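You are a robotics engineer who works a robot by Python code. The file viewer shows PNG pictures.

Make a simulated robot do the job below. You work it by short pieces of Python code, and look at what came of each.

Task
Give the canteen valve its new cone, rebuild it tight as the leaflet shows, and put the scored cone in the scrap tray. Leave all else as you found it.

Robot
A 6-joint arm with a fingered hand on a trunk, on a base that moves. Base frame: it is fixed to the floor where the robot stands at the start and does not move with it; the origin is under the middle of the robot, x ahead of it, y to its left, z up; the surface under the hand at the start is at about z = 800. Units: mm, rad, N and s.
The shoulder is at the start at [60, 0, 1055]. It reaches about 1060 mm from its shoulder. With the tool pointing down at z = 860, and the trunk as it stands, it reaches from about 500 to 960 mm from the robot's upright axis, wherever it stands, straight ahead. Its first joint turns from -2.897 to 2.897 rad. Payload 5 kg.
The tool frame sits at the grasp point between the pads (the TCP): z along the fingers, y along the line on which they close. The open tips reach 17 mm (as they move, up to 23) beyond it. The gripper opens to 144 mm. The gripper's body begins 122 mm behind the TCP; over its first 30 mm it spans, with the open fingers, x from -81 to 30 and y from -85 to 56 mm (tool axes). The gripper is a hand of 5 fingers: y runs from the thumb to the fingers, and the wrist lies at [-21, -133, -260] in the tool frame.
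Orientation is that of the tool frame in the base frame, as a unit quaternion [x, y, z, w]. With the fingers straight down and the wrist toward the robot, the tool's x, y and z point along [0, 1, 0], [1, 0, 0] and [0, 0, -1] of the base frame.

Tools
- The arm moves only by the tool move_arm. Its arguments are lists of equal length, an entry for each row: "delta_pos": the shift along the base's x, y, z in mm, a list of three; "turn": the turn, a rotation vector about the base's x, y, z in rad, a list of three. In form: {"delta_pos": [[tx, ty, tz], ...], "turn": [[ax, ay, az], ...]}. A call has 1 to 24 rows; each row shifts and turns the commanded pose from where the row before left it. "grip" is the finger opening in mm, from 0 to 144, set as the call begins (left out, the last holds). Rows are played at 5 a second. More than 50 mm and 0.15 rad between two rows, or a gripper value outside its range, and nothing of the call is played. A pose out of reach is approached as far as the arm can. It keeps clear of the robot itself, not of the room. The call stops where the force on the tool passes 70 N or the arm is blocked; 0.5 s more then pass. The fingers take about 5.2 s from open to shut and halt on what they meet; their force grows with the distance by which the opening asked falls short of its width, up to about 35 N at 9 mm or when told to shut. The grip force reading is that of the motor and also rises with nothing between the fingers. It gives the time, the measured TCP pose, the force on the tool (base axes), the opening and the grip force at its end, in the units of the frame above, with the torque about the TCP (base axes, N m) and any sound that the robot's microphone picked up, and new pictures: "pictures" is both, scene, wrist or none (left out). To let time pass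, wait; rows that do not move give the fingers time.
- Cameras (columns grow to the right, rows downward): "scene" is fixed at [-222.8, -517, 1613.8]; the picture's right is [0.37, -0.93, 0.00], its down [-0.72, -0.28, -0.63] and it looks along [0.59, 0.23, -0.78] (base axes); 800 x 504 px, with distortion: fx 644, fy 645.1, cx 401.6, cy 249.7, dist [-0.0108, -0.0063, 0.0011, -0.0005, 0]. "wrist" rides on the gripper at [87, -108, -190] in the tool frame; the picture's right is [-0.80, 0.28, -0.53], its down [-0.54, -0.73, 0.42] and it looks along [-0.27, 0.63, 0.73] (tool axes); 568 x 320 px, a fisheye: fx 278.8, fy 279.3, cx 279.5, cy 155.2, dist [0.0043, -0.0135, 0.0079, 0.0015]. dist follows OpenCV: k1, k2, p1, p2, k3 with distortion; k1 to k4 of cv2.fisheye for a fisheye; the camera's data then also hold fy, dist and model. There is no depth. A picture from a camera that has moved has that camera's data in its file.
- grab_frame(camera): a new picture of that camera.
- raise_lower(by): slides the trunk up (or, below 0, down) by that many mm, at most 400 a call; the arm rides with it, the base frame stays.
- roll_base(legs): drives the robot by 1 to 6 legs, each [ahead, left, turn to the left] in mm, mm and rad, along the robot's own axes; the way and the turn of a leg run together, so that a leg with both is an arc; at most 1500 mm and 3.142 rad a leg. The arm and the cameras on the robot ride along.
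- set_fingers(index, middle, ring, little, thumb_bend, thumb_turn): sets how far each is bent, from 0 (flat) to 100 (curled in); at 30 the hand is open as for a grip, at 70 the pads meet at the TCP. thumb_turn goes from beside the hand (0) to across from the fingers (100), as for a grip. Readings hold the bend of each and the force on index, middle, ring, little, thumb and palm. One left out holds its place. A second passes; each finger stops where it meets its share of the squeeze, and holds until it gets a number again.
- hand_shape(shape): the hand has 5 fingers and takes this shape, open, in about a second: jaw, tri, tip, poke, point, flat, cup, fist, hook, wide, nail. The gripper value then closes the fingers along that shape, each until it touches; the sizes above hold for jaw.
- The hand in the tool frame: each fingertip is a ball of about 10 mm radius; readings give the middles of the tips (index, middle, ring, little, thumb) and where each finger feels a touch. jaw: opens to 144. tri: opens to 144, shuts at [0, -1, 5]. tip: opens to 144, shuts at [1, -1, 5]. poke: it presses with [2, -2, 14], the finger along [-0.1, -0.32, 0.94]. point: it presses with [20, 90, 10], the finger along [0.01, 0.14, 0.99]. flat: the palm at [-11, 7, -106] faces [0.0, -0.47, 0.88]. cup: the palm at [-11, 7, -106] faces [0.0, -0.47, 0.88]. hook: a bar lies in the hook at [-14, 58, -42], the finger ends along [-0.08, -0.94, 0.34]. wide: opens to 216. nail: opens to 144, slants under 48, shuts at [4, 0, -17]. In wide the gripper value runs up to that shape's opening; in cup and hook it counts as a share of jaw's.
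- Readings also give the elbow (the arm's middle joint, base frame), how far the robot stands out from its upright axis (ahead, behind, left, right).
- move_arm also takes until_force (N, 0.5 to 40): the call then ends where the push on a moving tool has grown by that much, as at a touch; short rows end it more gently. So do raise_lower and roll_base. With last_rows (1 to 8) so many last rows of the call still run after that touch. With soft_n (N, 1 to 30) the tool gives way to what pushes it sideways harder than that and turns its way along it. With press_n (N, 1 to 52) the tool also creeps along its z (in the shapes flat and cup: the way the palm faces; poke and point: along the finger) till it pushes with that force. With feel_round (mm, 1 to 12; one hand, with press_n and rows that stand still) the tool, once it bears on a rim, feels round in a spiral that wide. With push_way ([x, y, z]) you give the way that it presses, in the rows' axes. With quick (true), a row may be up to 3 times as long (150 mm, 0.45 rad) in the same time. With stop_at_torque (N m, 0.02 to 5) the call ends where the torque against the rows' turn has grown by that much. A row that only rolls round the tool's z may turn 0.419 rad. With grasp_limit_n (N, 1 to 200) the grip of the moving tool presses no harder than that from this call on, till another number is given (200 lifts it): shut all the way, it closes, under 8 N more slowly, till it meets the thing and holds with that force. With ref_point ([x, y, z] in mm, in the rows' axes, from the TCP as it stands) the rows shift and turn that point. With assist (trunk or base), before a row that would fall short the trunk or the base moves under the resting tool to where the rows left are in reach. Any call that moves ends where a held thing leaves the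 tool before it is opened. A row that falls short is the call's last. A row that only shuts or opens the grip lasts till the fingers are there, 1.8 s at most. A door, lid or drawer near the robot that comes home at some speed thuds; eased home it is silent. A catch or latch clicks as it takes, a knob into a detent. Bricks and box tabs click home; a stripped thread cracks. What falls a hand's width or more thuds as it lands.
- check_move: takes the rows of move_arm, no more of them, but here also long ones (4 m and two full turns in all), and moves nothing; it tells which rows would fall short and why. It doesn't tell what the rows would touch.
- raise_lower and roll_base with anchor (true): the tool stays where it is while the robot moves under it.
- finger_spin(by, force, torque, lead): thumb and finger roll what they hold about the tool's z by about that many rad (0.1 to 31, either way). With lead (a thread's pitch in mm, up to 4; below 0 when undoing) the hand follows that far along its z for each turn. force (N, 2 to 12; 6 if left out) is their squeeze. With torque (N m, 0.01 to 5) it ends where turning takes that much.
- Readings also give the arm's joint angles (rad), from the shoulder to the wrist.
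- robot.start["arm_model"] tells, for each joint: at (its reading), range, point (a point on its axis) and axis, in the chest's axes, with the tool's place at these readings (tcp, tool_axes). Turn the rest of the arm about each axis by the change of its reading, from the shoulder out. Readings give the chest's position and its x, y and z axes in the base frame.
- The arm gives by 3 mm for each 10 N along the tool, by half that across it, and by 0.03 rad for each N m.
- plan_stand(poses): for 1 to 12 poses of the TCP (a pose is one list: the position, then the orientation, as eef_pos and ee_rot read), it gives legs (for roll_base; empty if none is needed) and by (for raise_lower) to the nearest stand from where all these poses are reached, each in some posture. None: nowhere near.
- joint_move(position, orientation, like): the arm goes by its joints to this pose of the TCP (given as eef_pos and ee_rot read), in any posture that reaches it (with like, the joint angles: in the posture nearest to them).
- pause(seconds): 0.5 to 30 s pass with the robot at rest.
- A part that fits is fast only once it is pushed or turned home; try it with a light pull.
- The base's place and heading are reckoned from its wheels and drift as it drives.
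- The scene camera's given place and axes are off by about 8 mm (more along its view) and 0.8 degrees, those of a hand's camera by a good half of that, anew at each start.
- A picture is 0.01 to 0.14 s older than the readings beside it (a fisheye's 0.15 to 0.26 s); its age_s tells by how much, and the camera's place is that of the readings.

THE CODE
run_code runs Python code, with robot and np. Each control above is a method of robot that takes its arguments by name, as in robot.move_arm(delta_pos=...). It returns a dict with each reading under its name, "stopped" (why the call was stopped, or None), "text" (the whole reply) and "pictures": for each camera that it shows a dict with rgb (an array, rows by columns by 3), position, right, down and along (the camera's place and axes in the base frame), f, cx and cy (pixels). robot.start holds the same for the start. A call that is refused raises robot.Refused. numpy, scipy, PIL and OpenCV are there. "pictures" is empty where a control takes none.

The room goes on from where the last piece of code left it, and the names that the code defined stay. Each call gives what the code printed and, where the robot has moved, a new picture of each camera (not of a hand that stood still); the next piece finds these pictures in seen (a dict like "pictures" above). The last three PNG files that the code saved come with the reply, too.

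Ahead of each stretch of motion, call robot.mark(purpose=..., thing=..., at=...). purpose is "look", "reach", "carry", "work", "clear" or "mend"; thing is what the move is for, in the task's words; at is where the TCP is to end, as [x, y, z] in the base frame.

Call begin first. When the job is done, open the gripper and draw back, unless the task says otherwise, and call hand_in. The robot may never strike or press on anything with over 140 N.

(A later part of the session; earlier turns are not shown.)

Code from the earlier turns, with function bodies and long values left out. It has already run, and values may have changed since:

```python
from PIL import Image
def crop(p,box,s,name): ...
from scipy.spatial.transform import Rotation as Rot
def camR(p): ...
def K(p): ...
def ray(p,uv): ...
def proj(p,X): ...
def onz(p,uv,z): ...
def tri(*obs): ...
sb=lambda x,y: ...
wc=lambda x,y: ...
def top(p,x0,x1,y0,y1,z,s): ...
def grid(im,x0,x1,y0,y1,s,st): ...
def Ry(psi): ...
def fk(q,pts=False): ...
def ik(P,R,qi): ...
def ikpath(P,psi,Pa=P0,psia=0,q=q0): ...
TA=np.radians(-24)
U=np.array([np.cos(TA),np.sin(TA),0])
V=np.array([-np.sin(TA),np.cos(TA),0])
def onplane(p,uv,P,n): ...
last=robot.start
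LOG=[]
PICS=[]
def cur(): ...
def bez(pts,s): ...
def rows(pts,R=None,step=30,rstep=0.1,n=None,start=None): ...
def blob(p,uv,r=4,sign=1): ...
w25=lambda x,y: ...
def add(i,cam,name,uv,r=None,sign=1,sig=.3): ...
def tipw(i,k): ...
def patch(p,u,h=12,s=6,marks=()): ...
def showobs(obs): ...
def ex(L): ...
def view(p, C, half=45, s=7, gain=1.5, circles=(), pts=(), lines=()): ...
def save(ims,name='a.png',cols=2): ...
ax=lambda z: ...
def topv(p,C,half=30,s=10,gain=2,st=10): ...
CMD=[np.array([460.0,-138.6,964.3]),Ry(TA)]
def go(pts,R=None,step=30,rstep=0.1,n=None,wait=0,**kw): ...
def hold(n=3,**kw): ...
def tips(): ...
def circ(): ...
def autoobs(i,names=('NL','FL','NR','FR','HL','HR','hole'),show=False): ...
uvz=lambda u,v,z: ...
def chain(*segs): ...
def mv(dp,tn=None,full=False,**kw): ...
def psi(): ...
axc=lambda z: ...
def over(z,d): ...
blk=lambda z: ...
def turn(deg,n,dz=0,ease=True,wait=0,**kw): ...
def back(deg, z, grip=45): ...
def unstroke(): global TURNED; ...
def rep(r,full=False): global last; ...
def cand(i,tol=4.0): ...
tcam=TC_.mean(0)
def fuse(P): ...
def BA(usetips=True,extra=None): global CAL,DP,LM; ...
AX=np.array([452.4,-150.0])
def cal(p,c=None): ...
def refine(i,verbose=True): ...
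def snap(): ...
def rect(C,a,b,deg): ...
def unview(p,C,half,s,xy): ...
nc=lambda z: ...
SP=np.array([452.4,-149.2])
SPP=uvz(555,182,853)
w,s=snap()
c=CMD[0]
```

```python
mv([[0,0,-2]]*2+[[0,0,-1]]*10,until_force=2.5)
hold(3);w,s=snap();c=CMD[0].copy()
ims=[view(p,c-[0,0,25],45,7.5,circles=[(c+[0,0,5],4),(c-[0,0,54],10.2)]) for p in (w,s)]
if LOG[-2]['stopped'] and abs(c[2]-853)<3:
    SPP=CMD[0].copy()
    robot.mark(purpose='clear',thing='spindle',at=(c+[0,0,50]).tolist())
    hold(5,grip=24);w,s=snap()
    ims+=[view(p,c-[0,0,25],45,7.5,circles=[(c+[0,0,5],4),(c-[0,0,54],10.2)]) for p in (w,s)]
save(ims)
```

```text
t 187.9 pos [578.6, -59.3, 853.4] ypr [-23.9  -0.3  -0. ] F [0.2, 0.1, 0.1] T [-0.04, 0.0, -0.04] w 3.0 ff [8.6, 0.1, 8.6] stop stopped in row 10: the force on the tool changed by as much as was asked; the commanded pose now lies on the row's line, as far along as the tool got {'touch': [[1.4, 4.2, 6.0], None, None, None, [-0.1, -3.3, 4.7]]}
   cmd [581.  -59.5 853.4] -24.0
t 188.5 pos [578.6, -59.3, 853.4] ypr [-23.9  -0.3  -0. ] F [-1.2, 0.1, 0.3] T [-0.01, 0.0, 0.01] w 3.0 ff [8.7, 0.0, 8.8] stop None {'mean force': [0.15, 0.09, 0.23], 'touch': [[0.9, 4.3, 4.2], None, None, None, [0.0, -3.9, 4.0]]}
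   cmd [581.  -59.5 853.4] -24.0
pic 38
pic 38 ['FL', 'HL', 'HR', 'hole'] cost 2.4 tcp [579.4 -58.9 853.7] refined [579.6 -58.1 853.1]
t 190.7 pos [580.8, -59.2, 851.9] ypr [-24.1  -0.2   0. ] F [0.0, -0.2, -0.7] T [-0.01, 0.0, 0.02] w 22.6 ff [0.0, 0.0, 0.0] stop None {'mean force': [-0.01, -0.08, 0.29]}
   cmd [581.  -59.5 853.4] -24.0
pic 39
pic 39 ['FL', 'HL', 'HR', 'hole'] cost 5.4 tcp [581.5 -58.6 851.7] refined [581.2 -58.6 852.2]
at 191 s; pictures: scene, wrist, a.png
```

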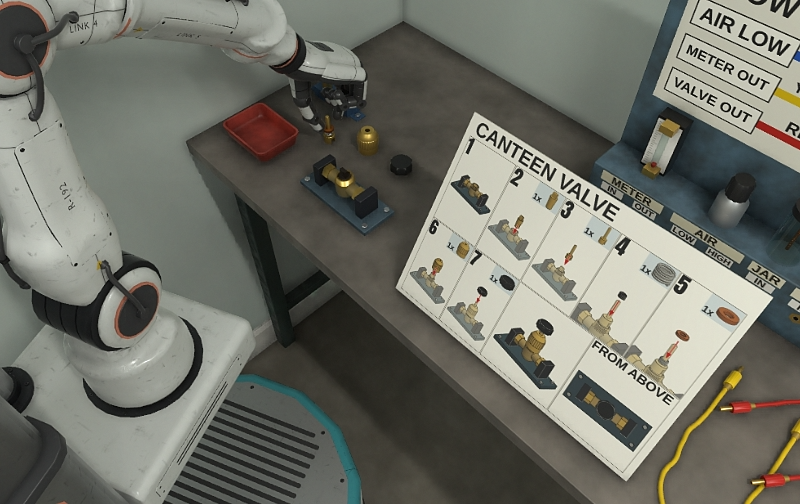

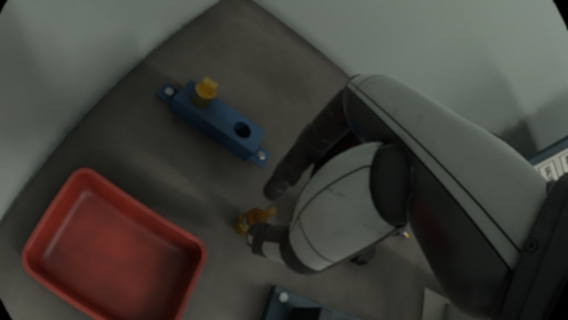

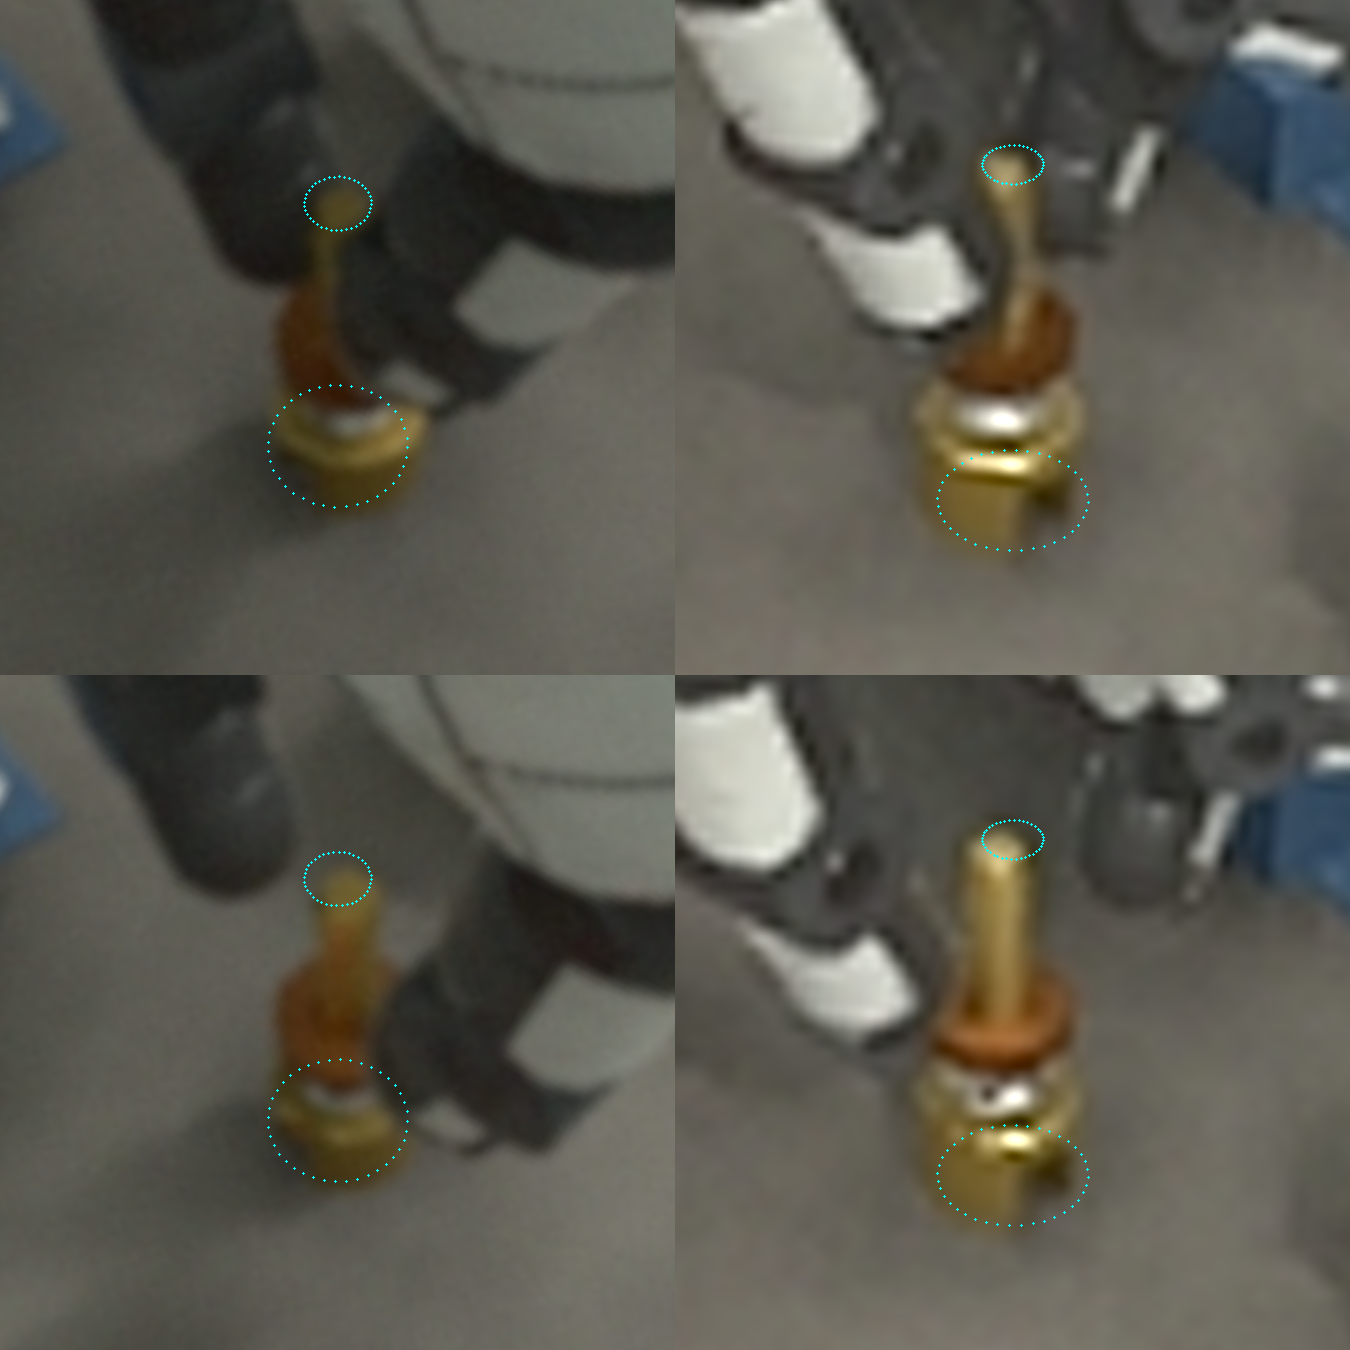

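```python
G=np.r_[AX+[.2,.4],873.5]-Ry(TA).apply([.6,-.3,0])
robot.mark(purpose='reach',thing='scored cone',at=G.tolist())
go([CMD[0]+[0,0,110],G+[0,0,90],G+[0,0,17]],None,28,wait=3,grip=18)
w,s=snap();save([view(p,ax(865),30,11,gain=2.2,circles=[(ax(859),11),(ax(857),15)],lines=[rect(ax(871),6,14,-24.5)]) for p in (w,s)])
```

```text
t 193.8 pos [450.8, -150.3, 889.5] ypr [-24.3  -0.2   0. ] F [0.2, -0.1, 0.5] T [-0.01, 0.02, 0.0] w 19.8 ff [0.1, 0.0, 0.1] stop None {'mean force': [0.14, 0.12, -0.25]}
   cmd [ 452.6 -150.3  890.5] -24.0
pic 40
pic 40 ['NL', 'FL', 'HL', 'HR', 'hole', 'NR'] cost 2.1 tcp [ 451.3 -150.7  889.6] refined [ 451.8 -150.3  889.9]
at 194 s; pictures: scene, wrist, a.png
```

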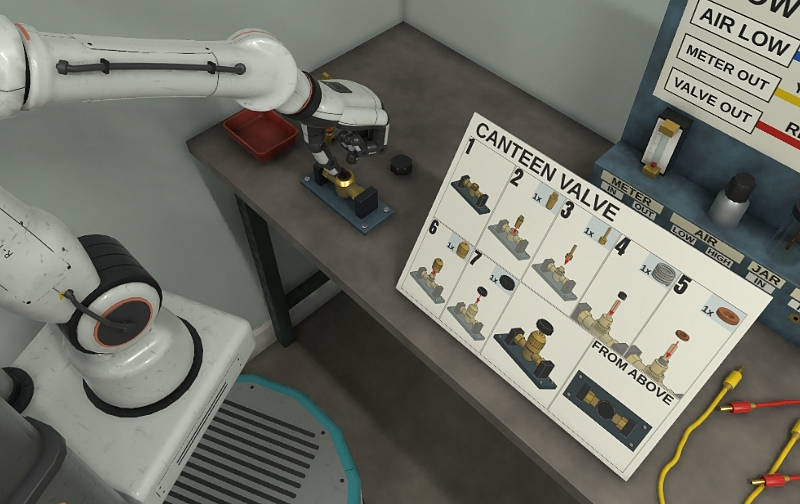

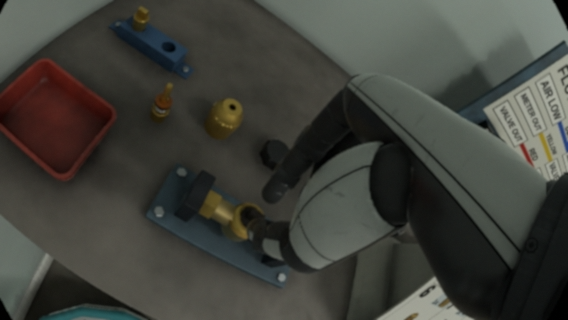

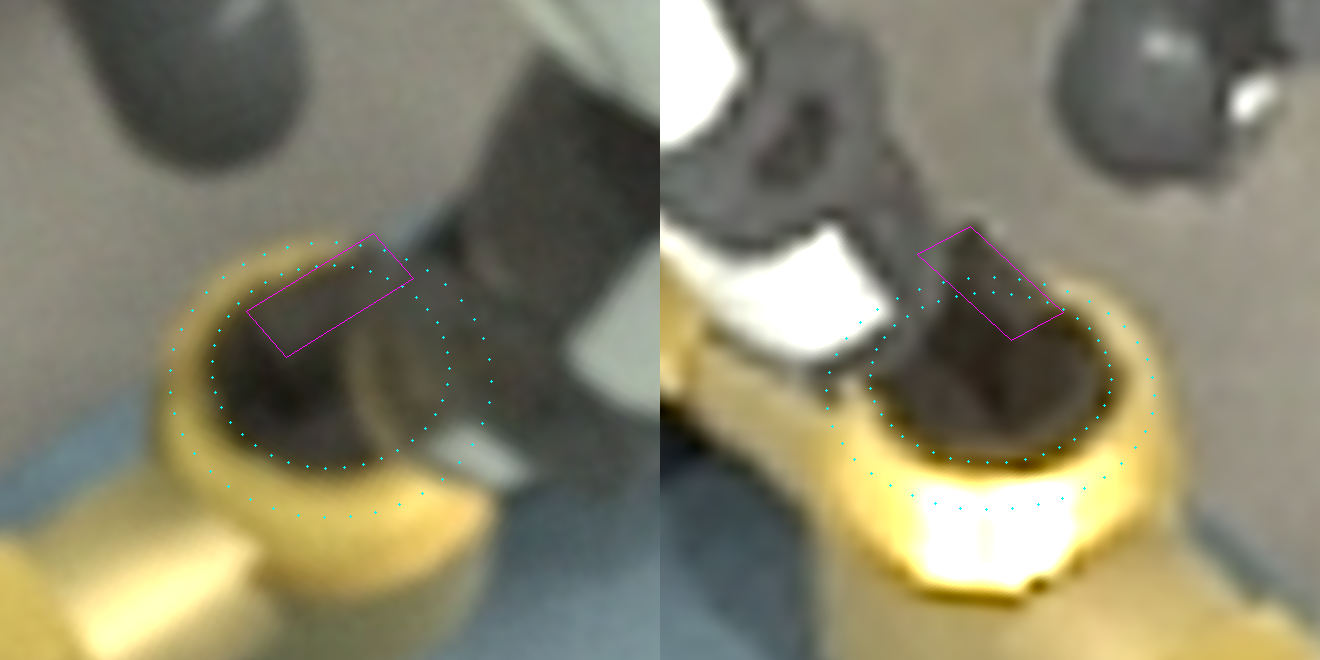

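```python
mv([[.2,0,-5],[.2,0,-5],[0,0,-4],[0,0,-2],[0,0,-1.2]],until_force=2.5)
hold(8,grip=0,grasp_limit_n=12);print(last['fingertips'][0],last['fingertips'][4])
w,s=snap();save([view(p,ax(865),30,11,gain=2.2,circles=[(ax(859),11)],lines=[rect(ax(871),6,14,-24.5)]) for p in (w,s)])
```

```text
t 195.0 pos [451.7, -149.5, 872.5] ypr [-24.2  -0.2   0. ] F [0.0, 0.5, -0.3] T [-0.01, -0.04, 0.01] w 19.8 ff [0.0, 0.1, 0.1] stop None {}
   cmd [ 453.  -150.3  873.3] -24.0
t 197.6 pos [452.0, -150.8, 873.0] ypr [-24.2  -0.4  -0.1] F [2.0, -3.3, 1.0] T [-0.05, -0.08, -0.02] w 5.8 ff [12.2, 0.0, 9.1] stop None {'mean force': [1.15, -1.43, 1.42], 'touch': [[0.0, 12.5, 14.1], None, None, None, [0.3, -5.1, 5.1]]}
   cmd [ 453.  -150.3  873.3] -24.0
[1.9, 11.4, 6.1] [0.9, -11.6, 3.7]
pic 41
pic 41 ['NL', 'HL', 'HR', 'hole', 'NR', 'FL'] cost 2.7 tcp [ 452.2 -150.4  873.2] refined [ 452.5 -150.9  873.4]
at 198 s; pictures: scene, wrist, a.png
```

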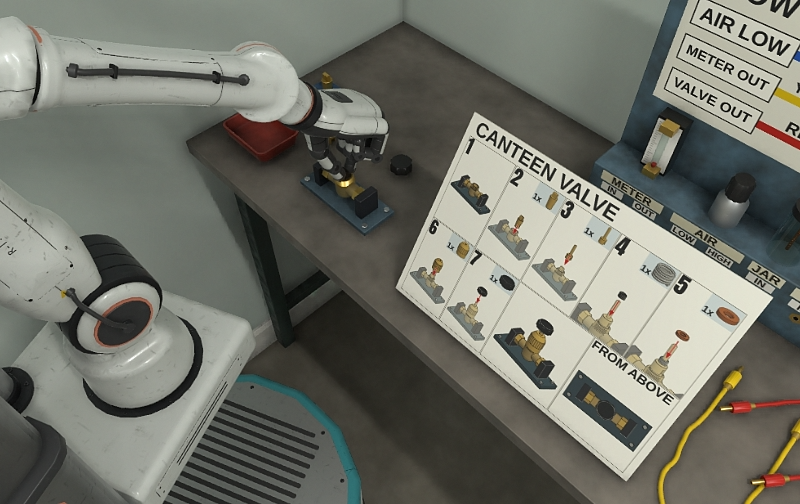

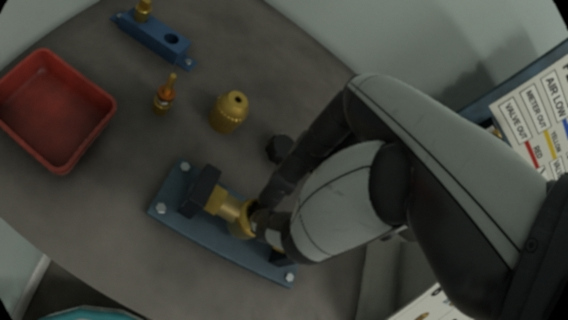

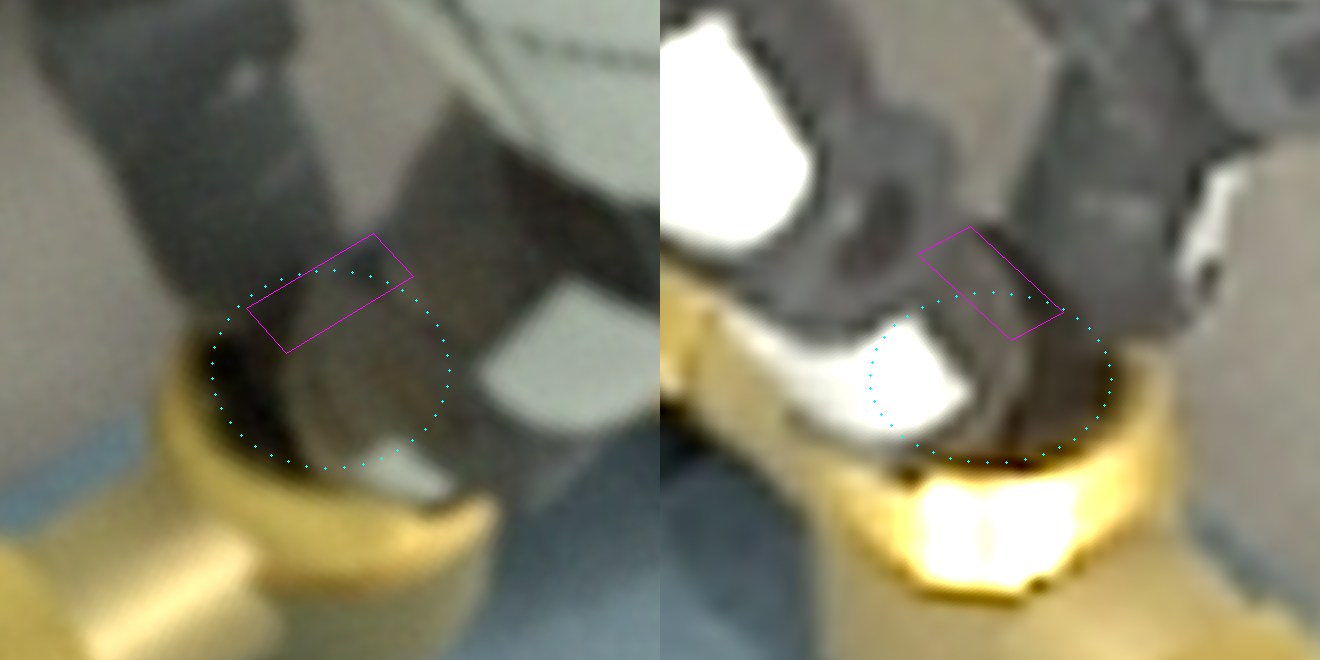

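```python
CG=dict(cmd=CMD[0].copy(),pic=41)
robot.mark(purpose='carry',thing='scored cone, to the scrap tray',at=[535,45,850])
mv([[0,0,1],[0,0,1],[0,0,2],[0,0,3],[0,0,4],[0,0,4]]+[[0,0,0]]*3);print(last['fingertips'][0],last['fingertips'][4])
w,s=snap();save([view(p,ax(870),30,11,gain=2.2,circles=[(ax(874),11)]) for p in (w,s)])
for i in (33,39):
    Image.fromarray(topv(PICS[i]['w'],[540,60,830],100,3,2,20)).save('t%d.png'%i)
```

```text
t 199.5 pos [452.8, -150.7, 886.6] ypr [-24.2  -0.3   0.1] F [0.8, -1.2, -1.1] T [0.02, 0.02, 0.01] w 5.9 ff [10.6, 0.0, 9.8] stop None {'mean force': [-0.26, -0.38, -0.63], 'touch': [[2.1, 3.6, 5.9], None, None, None, [-0.3, -4.4, 3.8]]}
   cmd [ 453.  -150.3  888.3] -24.0
[2.0, 10.9, 5.1] [0.1, -11.8, 3.5]
pic 42
pic 42 ['NL', 'FL', 'HL', 'HR', 'hole', 'NR'] cost 2.0 tcp [ 453.2 -150.6  886.4] refined [ 452.7 -150.5  886.8]
at 200 s; pictures: scene, wrist, a.png, t33.png, t39.png
```

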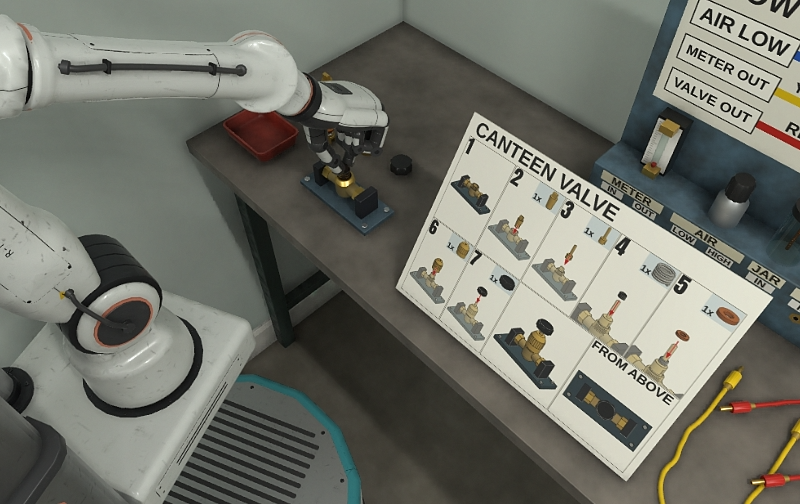

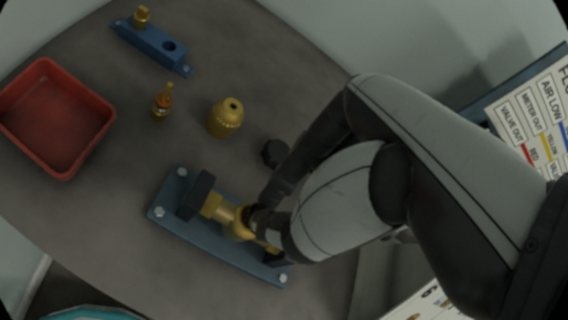

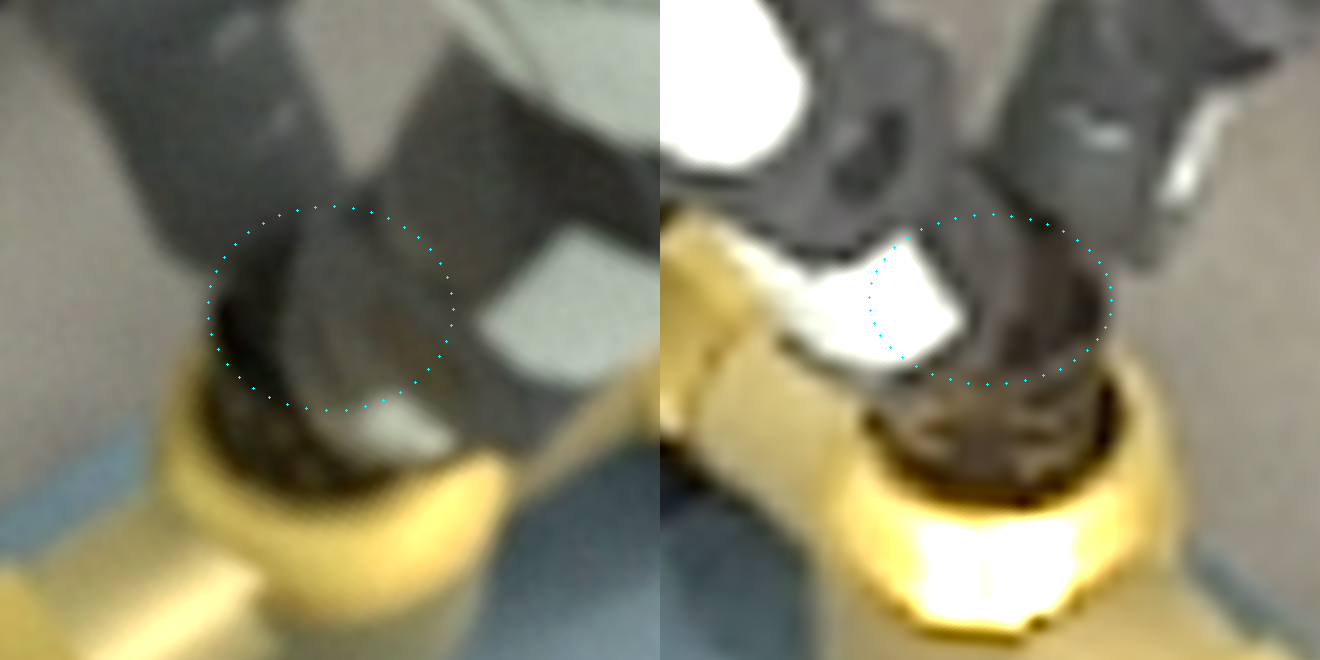

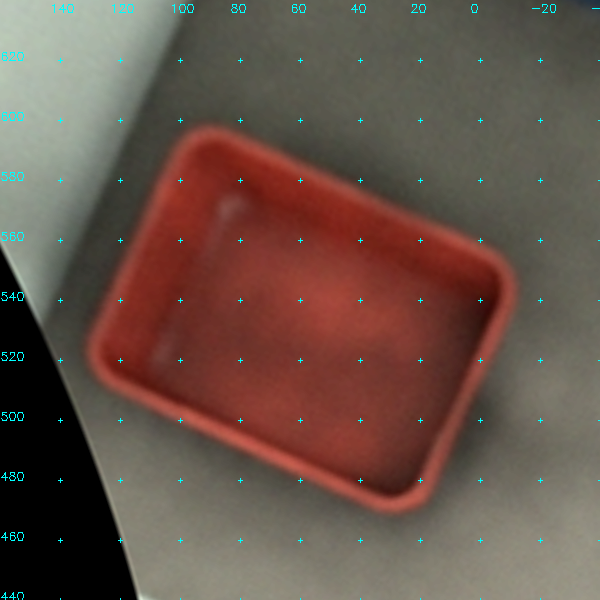

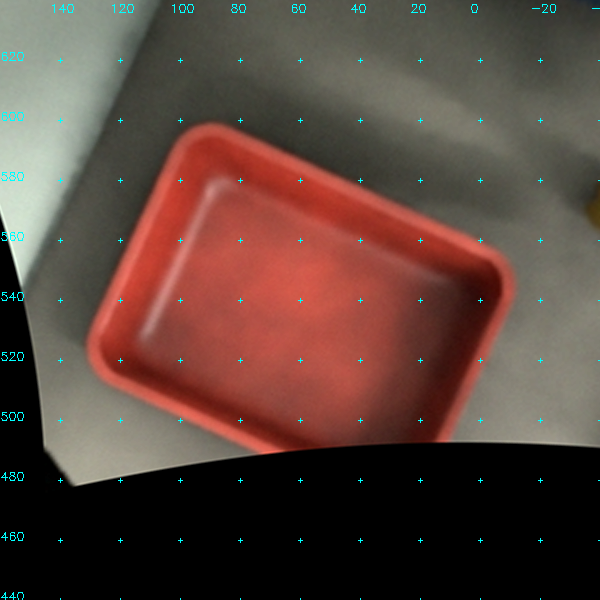

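```python
TP=np.array([535,60,0.])-24*V+[0,0,856]
c=CMD[0].copy()
rw=rows([c+[0,0,75],TP+[0,0,125],TP+[0,0,8]],None,26,start=(c+[0,0,32],CMD[1]))
dp=[[0,0,6],[0,0,11],[0,0,15]]+rw['delta_pos']
print((np.cumsum(dp,0)+c).round());t=robot.check_move(delta_pos=dp,turn=[[0,0,0]]*len(dp))['text'];print(t)
if t.startswith('every'):
    mv(dp)
    if not last['stopped']:
        mv([[0,0,-2]]*12,until_force=2.5);hold(3)
w,s=snap();c=CMD[0].copy()
save([view(p,c-[0,0,25],45,7.5,gain=2) for p in (w,s)]+[view(s,ax(855),22.5,15,circles=[(ax(858),11)])])
```

```text
[[ 453. -150.  894.]
 [ 453. -150.  905.]
 [ 453. -150.  920.]
 [ 454. -148.  929.]
 [ 458. -138.  938.]
 [ 463. -124.  945.]
 [ 470. -106.  950.]
 [ 478.  -85.  953.]
 [ 487.  -63.  953.]
 [ 495.  -40.  950.]
 [ 504.  -18.  943.]
 [ 512.    2.  933.]
 [ 518.   19.  919.]
 [ 522.   30.  902.]
 [ 524.   36.  886.]
 [ 525.   38.  873.]
 [ 525.   38.  864.]]
every row is in reach
fingertips at the last pose, as now bent (base frame): [[536.0, 35.0, 858.0], [517.0, 28.0, 947.0], [504.0, 9.0, 956.0], [496.0, -6.0, 963.0], [514.0, 43.0, 860.0]]
t 203.3 pos [525.5, 39.1, 862.6] ypr [-24.    0.1  -0.2] F [0.4, -0.2, -1.7] T [0.02, -0.03, 0.01] w 5.8 ff [10.9, 0.1, 10.3] stop None {'touch': [[2.3, 4.1, 6.2], None, None, None, [0.7, -3.8, 4.0]]}
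   cmd [525.2  38.1 864. ] -24.0
t 205.2 pos [525.5, 39.3, 853.7] ypr [-24.    0.1  -0.2] F [-0.8, 0.9, 0.0] T [0.01, -0.03, 0.01] w 5.8 ff [11.0, 0.0, 10.3] stop stopped in row 7: the force on the tool changed by as much as was asked; the commanded pose now lies on the row's line, as far along as the tool got {'touch': [[2.0, 4.5, 5.5], None, None, None, [1.0, -3.5, 3.6]]}
   cmd [525.2  38.1 853.7] -24.0
t 205.9 pos [525.5, 39.3, 853.7] ypr [-24.    0.1  -0.2] F [0.0, -0.1, -0.3] T [-0.01, -0.02, -0.05] w 5.8 ff [11.0, 0.1, 10.4] stop None {'mean force': [0.2, -0.25, -0.07], 'touch': [[1.9, 4.1, 6.1], None, None, None, [1.1, -3.2, 4.6]]}
   cmd [525.2  38.1 853.7] -24.0
pic 43
pic 43 ['NL', 'HL', 'hole'] cost 0.8 tcp [525.2  39.3 853.3] refined [525.3  39.2 853.3]
at 206 s; pictures: scene, wrist, a.png
```

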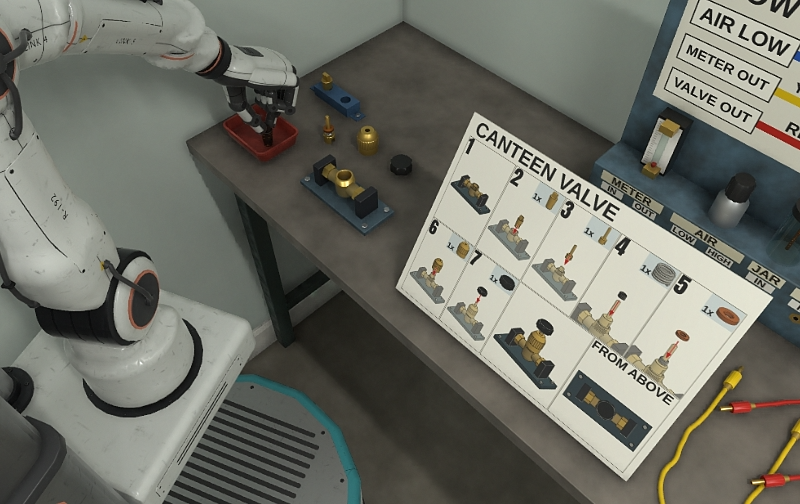

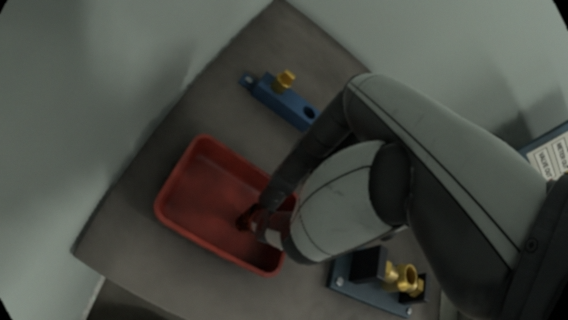

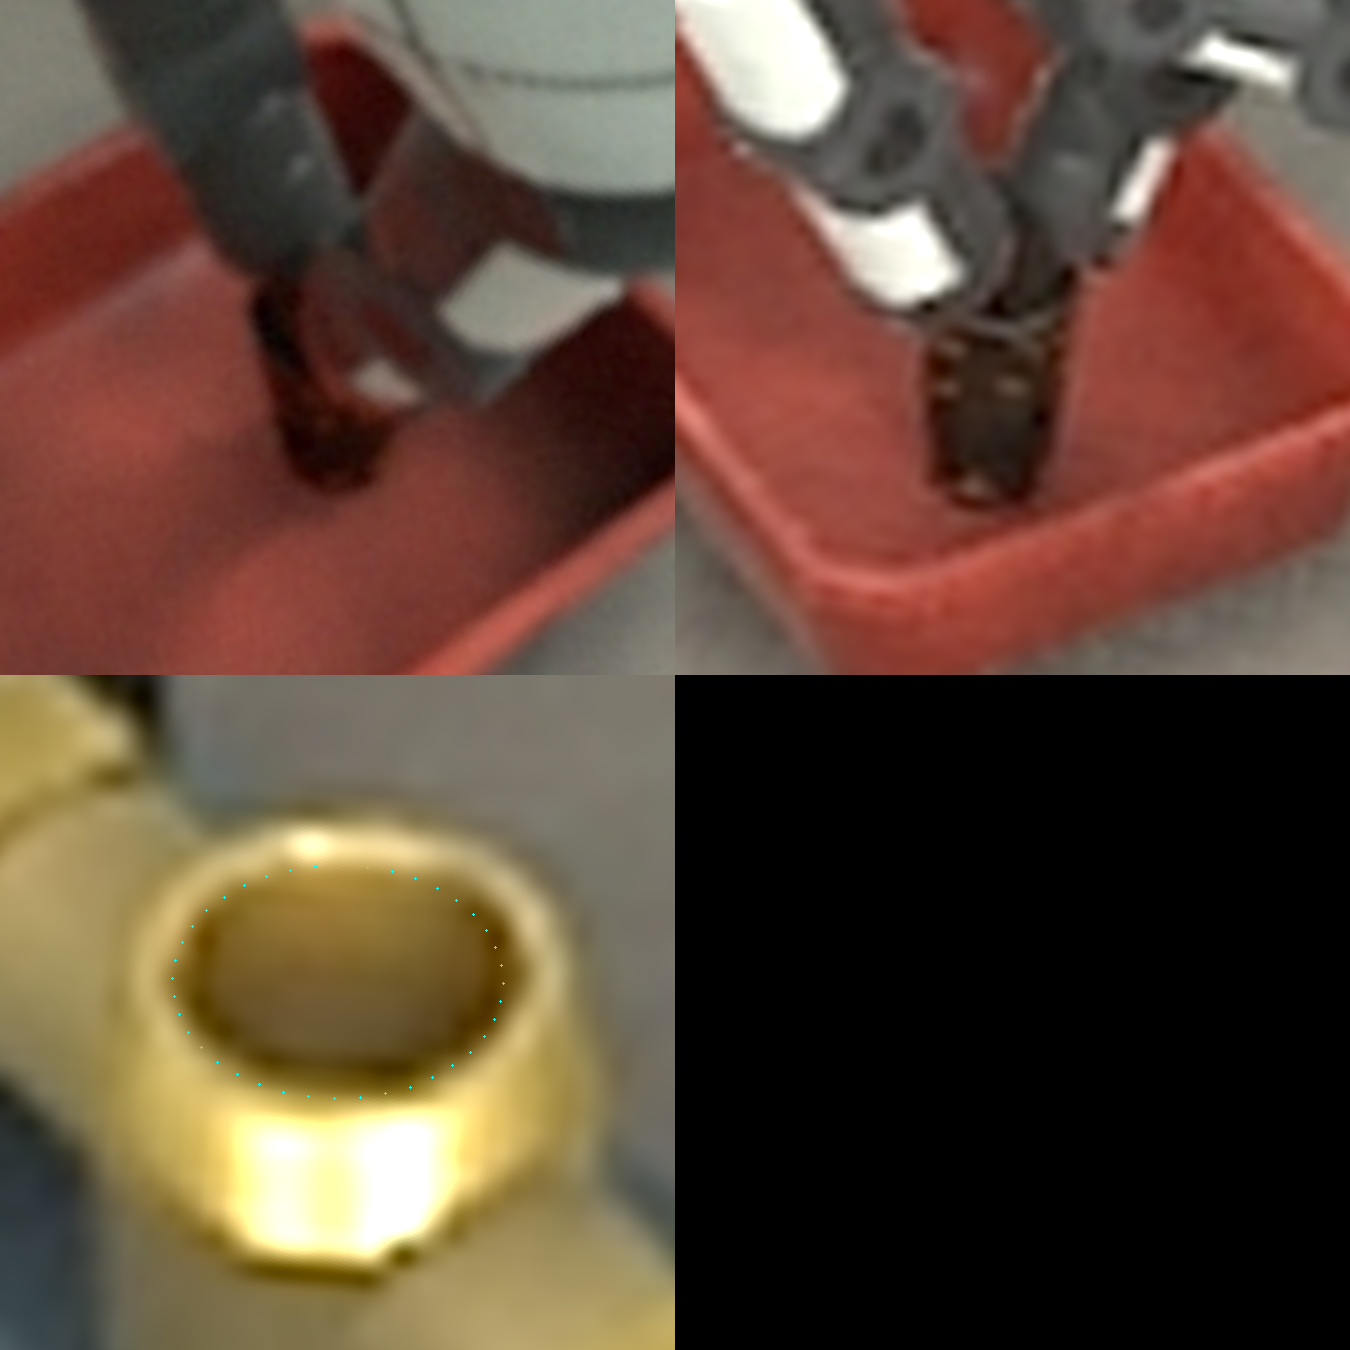

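```python
robot.mark(purpose='clear',thing='scored cone',at=(CMD[0]+[0,0,35]).tolist())
hold(5,grip=20);w,s=snap()
NC=np.array([694.0,-1.8])
save([view(p,nc(845),22,10,circles=[(nc(840),11)],lines=[rect(nc(852),6,14,-24.5)]) for p in (PICS[32]['w'],PICS[37]['w'],PICS[39]['w'],w,s)]+[view(s,CMD[0]-[0,0,25],44,5,gain=2)],cols=3)
```

```text
t 207.9 pos [525.2, 39.4, 852.3] ypr [-24.    0.1  -0.2] F [0.4, 0.6, 0.2] T [-0.01, -0.01, 0.02] w 22.1 ff [0.0, 0.0, 0.1] stop None {'mean force': [-0.13, 0.04, 0.2]}
   cmd [525.2  38.1 853.7] -24.0
pic 44
pic 44 ['NL', 'HL', 'NR'] cost 1.2 tcp [525.2  39.1 852.5] refined [525.1  38.9 852.7]
at 208 s; pictures: scene, wrist, a.png
```

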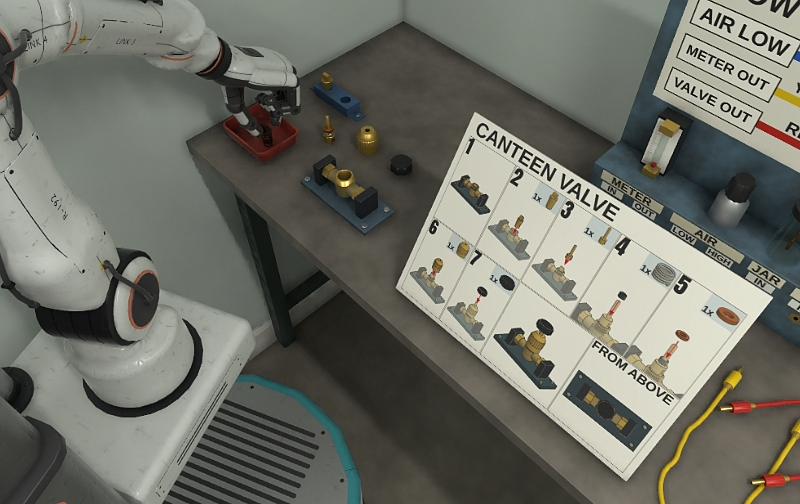

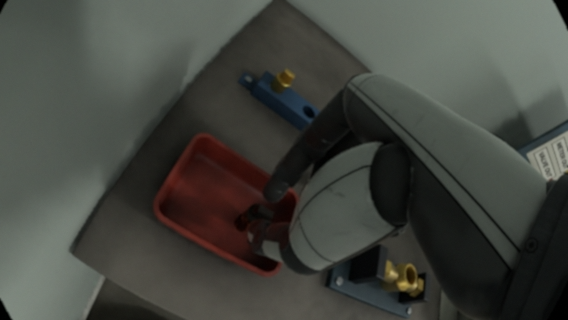

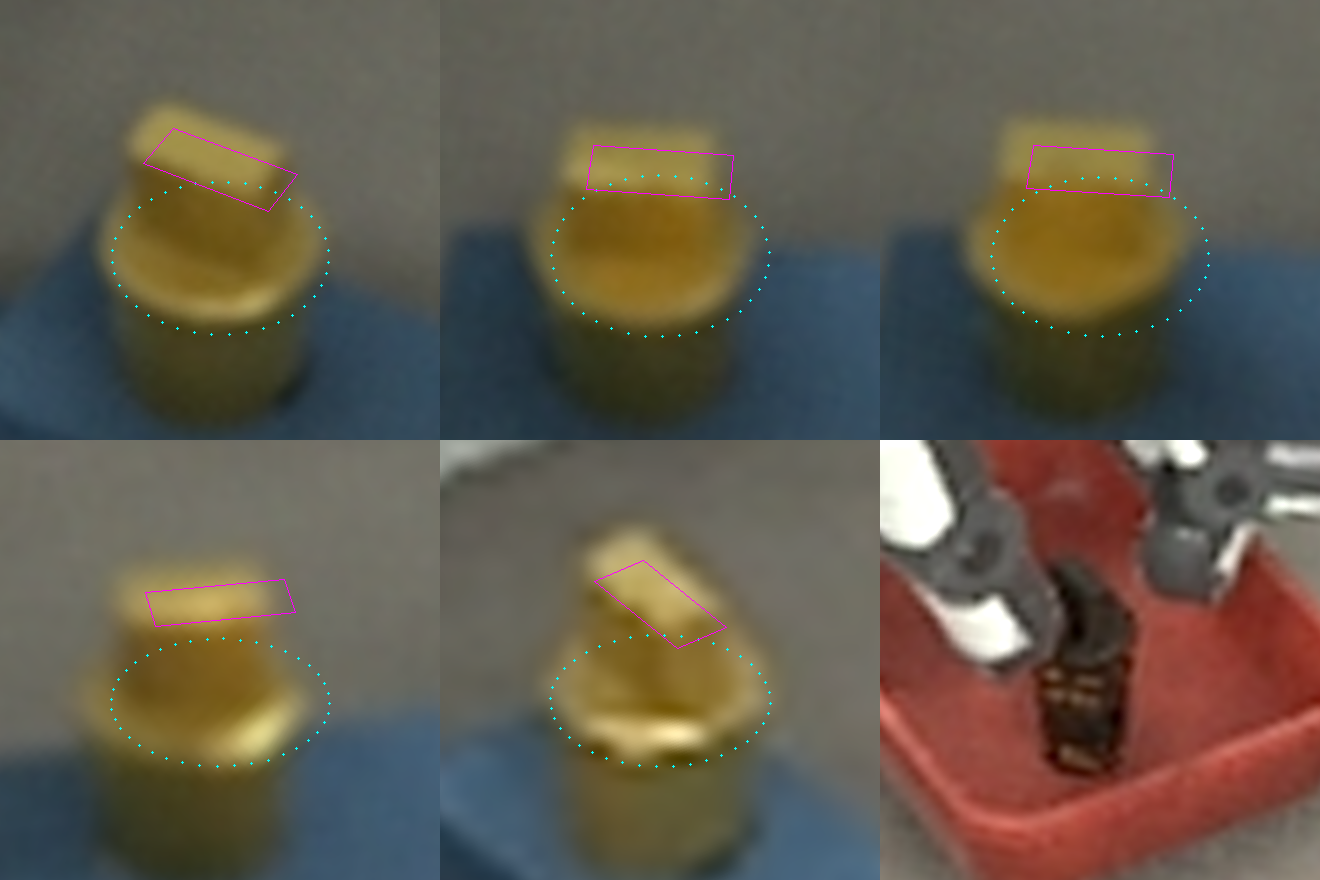

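```python
ps=(PICS[32]['w'],PICS[37]['w'],PICS[39]['w'],w,s)
NT,res=tri(*[unview(p,nc(845),22,10,xy) for p,xy in zip(ps,[(208,147),(641,154),(1078,153),(193,596),(657,583)])]);print(NT,res,NT@V)
RT=Rot.from_rotvec(U*np.radians(11))*Ry(TA);print('camera v',(NT+RT.apply(tcam))@V)
PIN=np.array([1.0,-.2,4.6])   # pinch centre in the tool frame
G=NT-[0,0,2.0]-RT.apply(PIN);print(G)
robot.mark(purpose='reach',thing='new cone',at=G.tolist())
pts=[CMD[0]+[0,0,85],G+[0,0,85]-10*V,G+[0,0,20]]
t=robot.check_move(**rows(pts,RT,26,start=tuple(CMD)))['text'];print(t)
if t.startswith('every') and (NT+RT.apply(tcam))@V<345:
    go(pts,RT,26,wait=3)
    w,s=snap();save([view(p,NT-[0,0,5],30,11,circles=[(NT-[0,0,12],11)],lines=[rect(NT,6,14,-24.5)],pts=list(tips())) for p in (w,s)])
```

```text
[696.4  -0.3 852.4] [0.1, 0.3, 0.2, 0.4, 0.2] 282.97733460069446
camera v 332.5197154656975
[695.826  -2.08  854.725]
every row is in reach
fingertips at the last pose, as now bent (base frame): [[714.0, -8.0, 869.0], [681.0, -22.0, 938.0], [666.0, -43.0, 945.0], [657.0, -58.0, 951.0], [677.0, 7.0, 870.0]]
t 211.2 pos [695.3, -2.3, 873.5] ypr [-24.4   0.2  11.2] F [-0.8, 0.0, 1.2] T [0.0, 0.01, 0.0] w 22.1 ff [0.1, 0.0, 0.1] stop None {'mean force': [0.03, 0.18, -0.35]}
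   cmd [695.8  -2.1 874.7] -24.0
pic 45
pic 45 ['HL'] cost 0.3 tcp [695.4  -1.5 872.4] refined [695.6  -1.3 872.5]
at 211 s; pictures: scene, wrist, a.png
```

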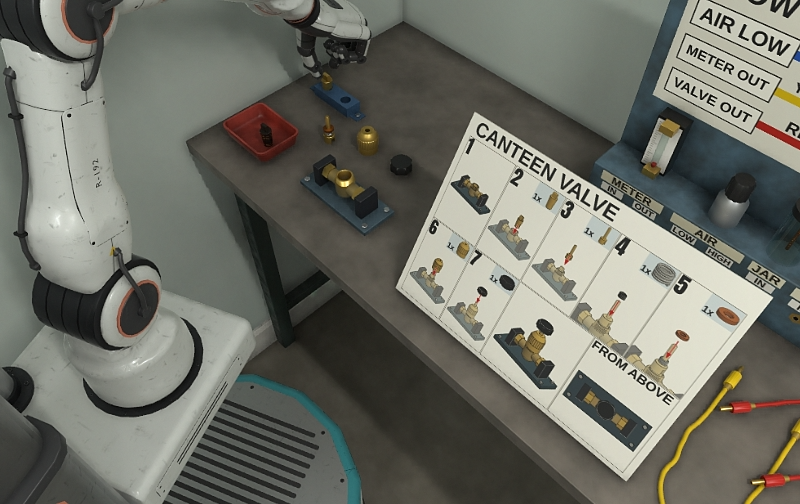

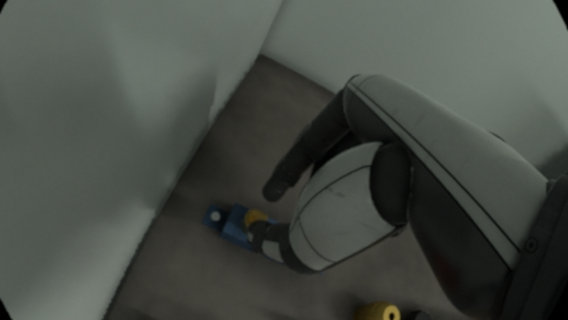

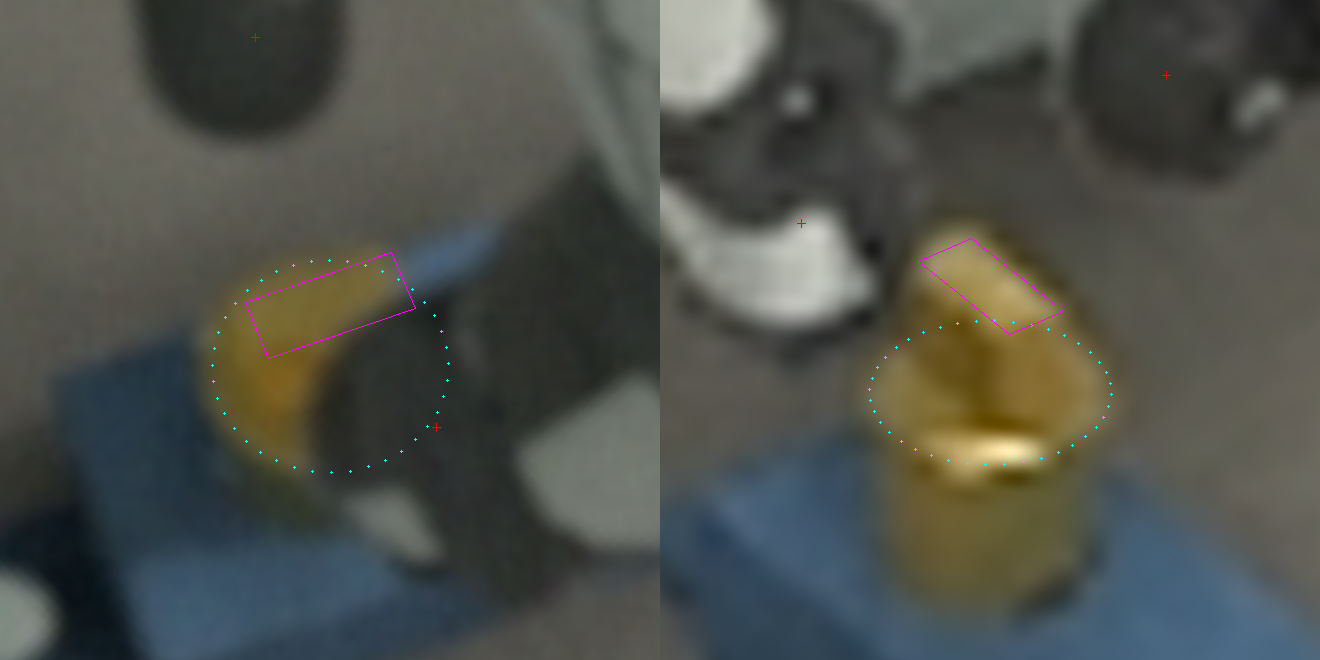

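```python
mv([[.4,0,-5],[.4,0,-6],[0,0,-4.5],[0,0,-2.4],[0,0,-1.2]],until_force=2.5)
hold(8,grip=0,grasp_limit_n=12);print(last['fingertips'][0],last['fingertips'][4])
w,s=snap();save([view(p,NT-[0,0,10],30,11,circles=[(NT-[0,0,12],11)],lines=[rect(NT,6,14,-24.5)],pts=list(tips())) for p in (w,s)])
```

```text
t 212.6 pos [696.5, -0.7, 854.4] ypr [-24.4   0.2  11.2] F [-0.7, -0.3, -0.5] T [-0.02, -0.02, -0.03] w 22.1 ff [0.1, 0.0, 0.0] stop None {}
   cmd [696.6  -2.1 855.6] -24.0
t 215.7 pos [696.0, -0.9, 854.9] ypr [-24.4   0.1  11.1] F [1.9, -1.0, 0.8] T [-0.02, -0.08, 0.01] w 1.9 ff [10.3, 0.0, 6.6] stop None {'mean force': [1.08, -0.2, 1.22], 'touch': [[1.2, 4.5, 8.7], None, None, None, [1.2, -4.7, 3.6]]}
   cmd [696.6  -2.1 855.6] -24.0
[2.8, 9.9, 6.2] [0.2, -13.9, 4.3]
pic 46
pic 46 ['HL'] cost 1.3 tcp [696.1  -1.  854.7] refined [696.5  -0.6 854.8]
at 216 s; pictures: scene, wrist, a.png
```

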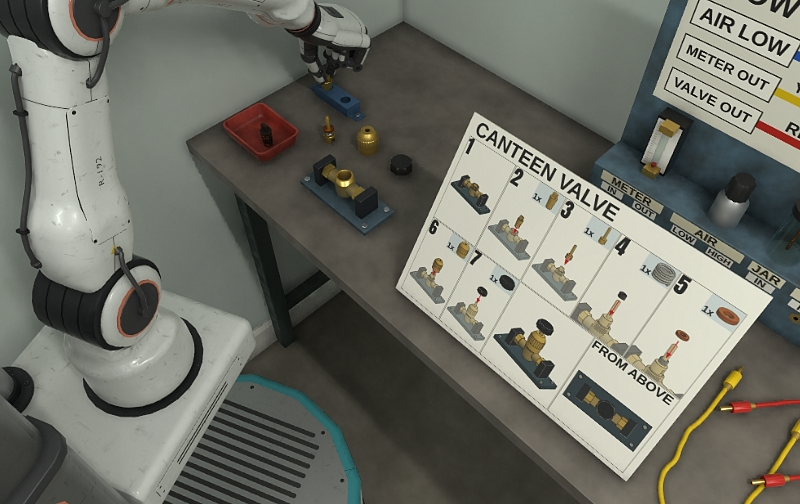

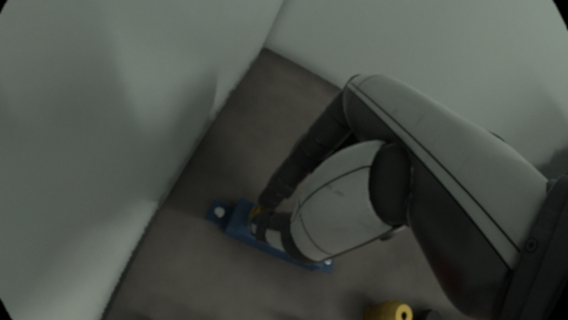

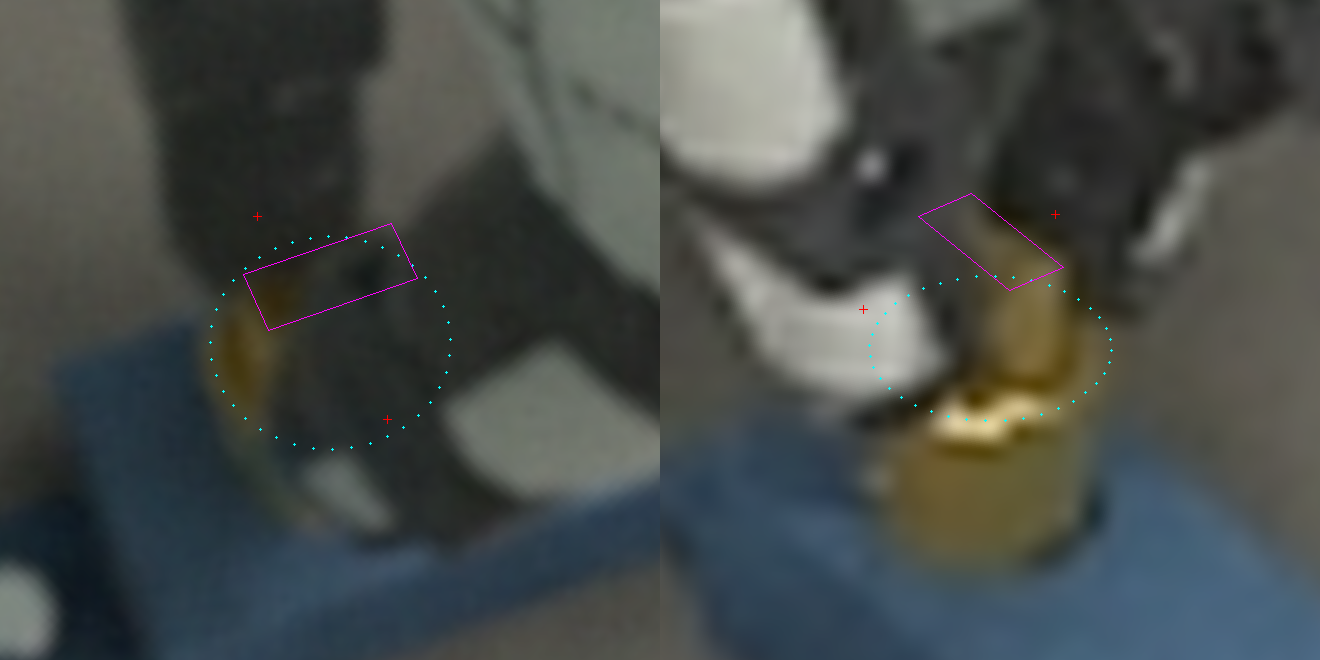

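```python
G=np.r_[AX+[.2,-.3],873.5]
robot.mark(purpose='carry',thing='new cone, into the valve body',at=G.tolist())
mv([[0,0,1.5],[0,0,3],[0,0,5],[0,0,8],[0,0,11],[0,0,12]]);print(last['fingertips'][0],last['fingertips'][4])
s=robot.grab_frame(camera='scene')['pictures']['scene']
gap=last['fingertips'][0][1]-last['fingertips'][4][1]
pts=[CMD[0]+[0,0,75],G+[0,0,115],G+[0,0,44]]
t=robot.check_move(**rows(pts,None,24,start=tuple(CMD)))['text'];print(t,gap)
u=proj(cal(s),CMD[0]-[0,0,33])[0].round().astype(int);col=s['rgb'][u[1]-1:u[1]+2,u[0]-1:u[0]+2].reshape(-1,3).mean(0);print(col)
ims=[view(s,CMD[0]-[0,0,30],45,7.5)]
if t.startswith('every') and not last['stopped'] and col[0]>1.5*col[2]:
    go(pts,None,24,wait=3);w,s=snap();z=cur()[0][2]
    ims=[view(p,ax(880),45,7.5,circles=[(ax(858),11),(ax(z-14.5),11),(ax(z-52),8)]) for p in (w,s)]
save(ims)
```

```text
t 217.4 pos [696.2, -0.8, 896.1] ypr [-24.4   0.   10.9] F [-0.3, 0.1, -0.6] T [0.01, 0.02, -0.02] w 2.5 ff [11.7, 0.0, 11.7] stop None {'touch': [[1.1, 2.3, 6.5], None, None, None, [1.1, -5.0, 4.9]]}
   cmd [696.6  -2.1 896.1] -24.0
[2.3, 8.3, 5.5] [0.0, -12.9, 3.3]
every row is in reach
fingertips at the last pose, as now bent (base frame): [[462.0, -151.0, 912.0], [437.0, -174.0, 996.0], [426.0, -195.0, 1002.0], [416.0, -211.0, 1006.0], [441.0, -144.0, 913.0]] 21.200000000000003
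[75.222 62.333 29.778]
t 222.0 pos [453.5, -150.7, 917.7] ypr [-24.4   0.2  10.9] F [-0.6, 0.2, -1.4] T [-0.03, 0.02, -0.01] w 2.7 ff [12.1, 0.0, 11.9] stop None {'mean force': [0.49, -0.06, -0.75], 'touch': [[0.5, 3.4, 5.6], None, None, None, [1.4, -4.9, 4.6]]}
   cmd [ 452.6 -150.3  917.5] -24.0
pic 47
pic 47 ['NL', 'FL', 'NR', 'HR', 'hole'] cost 2.0 tcp [ 453.3 -150.4  917.5] refined [ 453.3 -149.9  918.1]
at 222 s; pictures: scene, wrist, a.png
```

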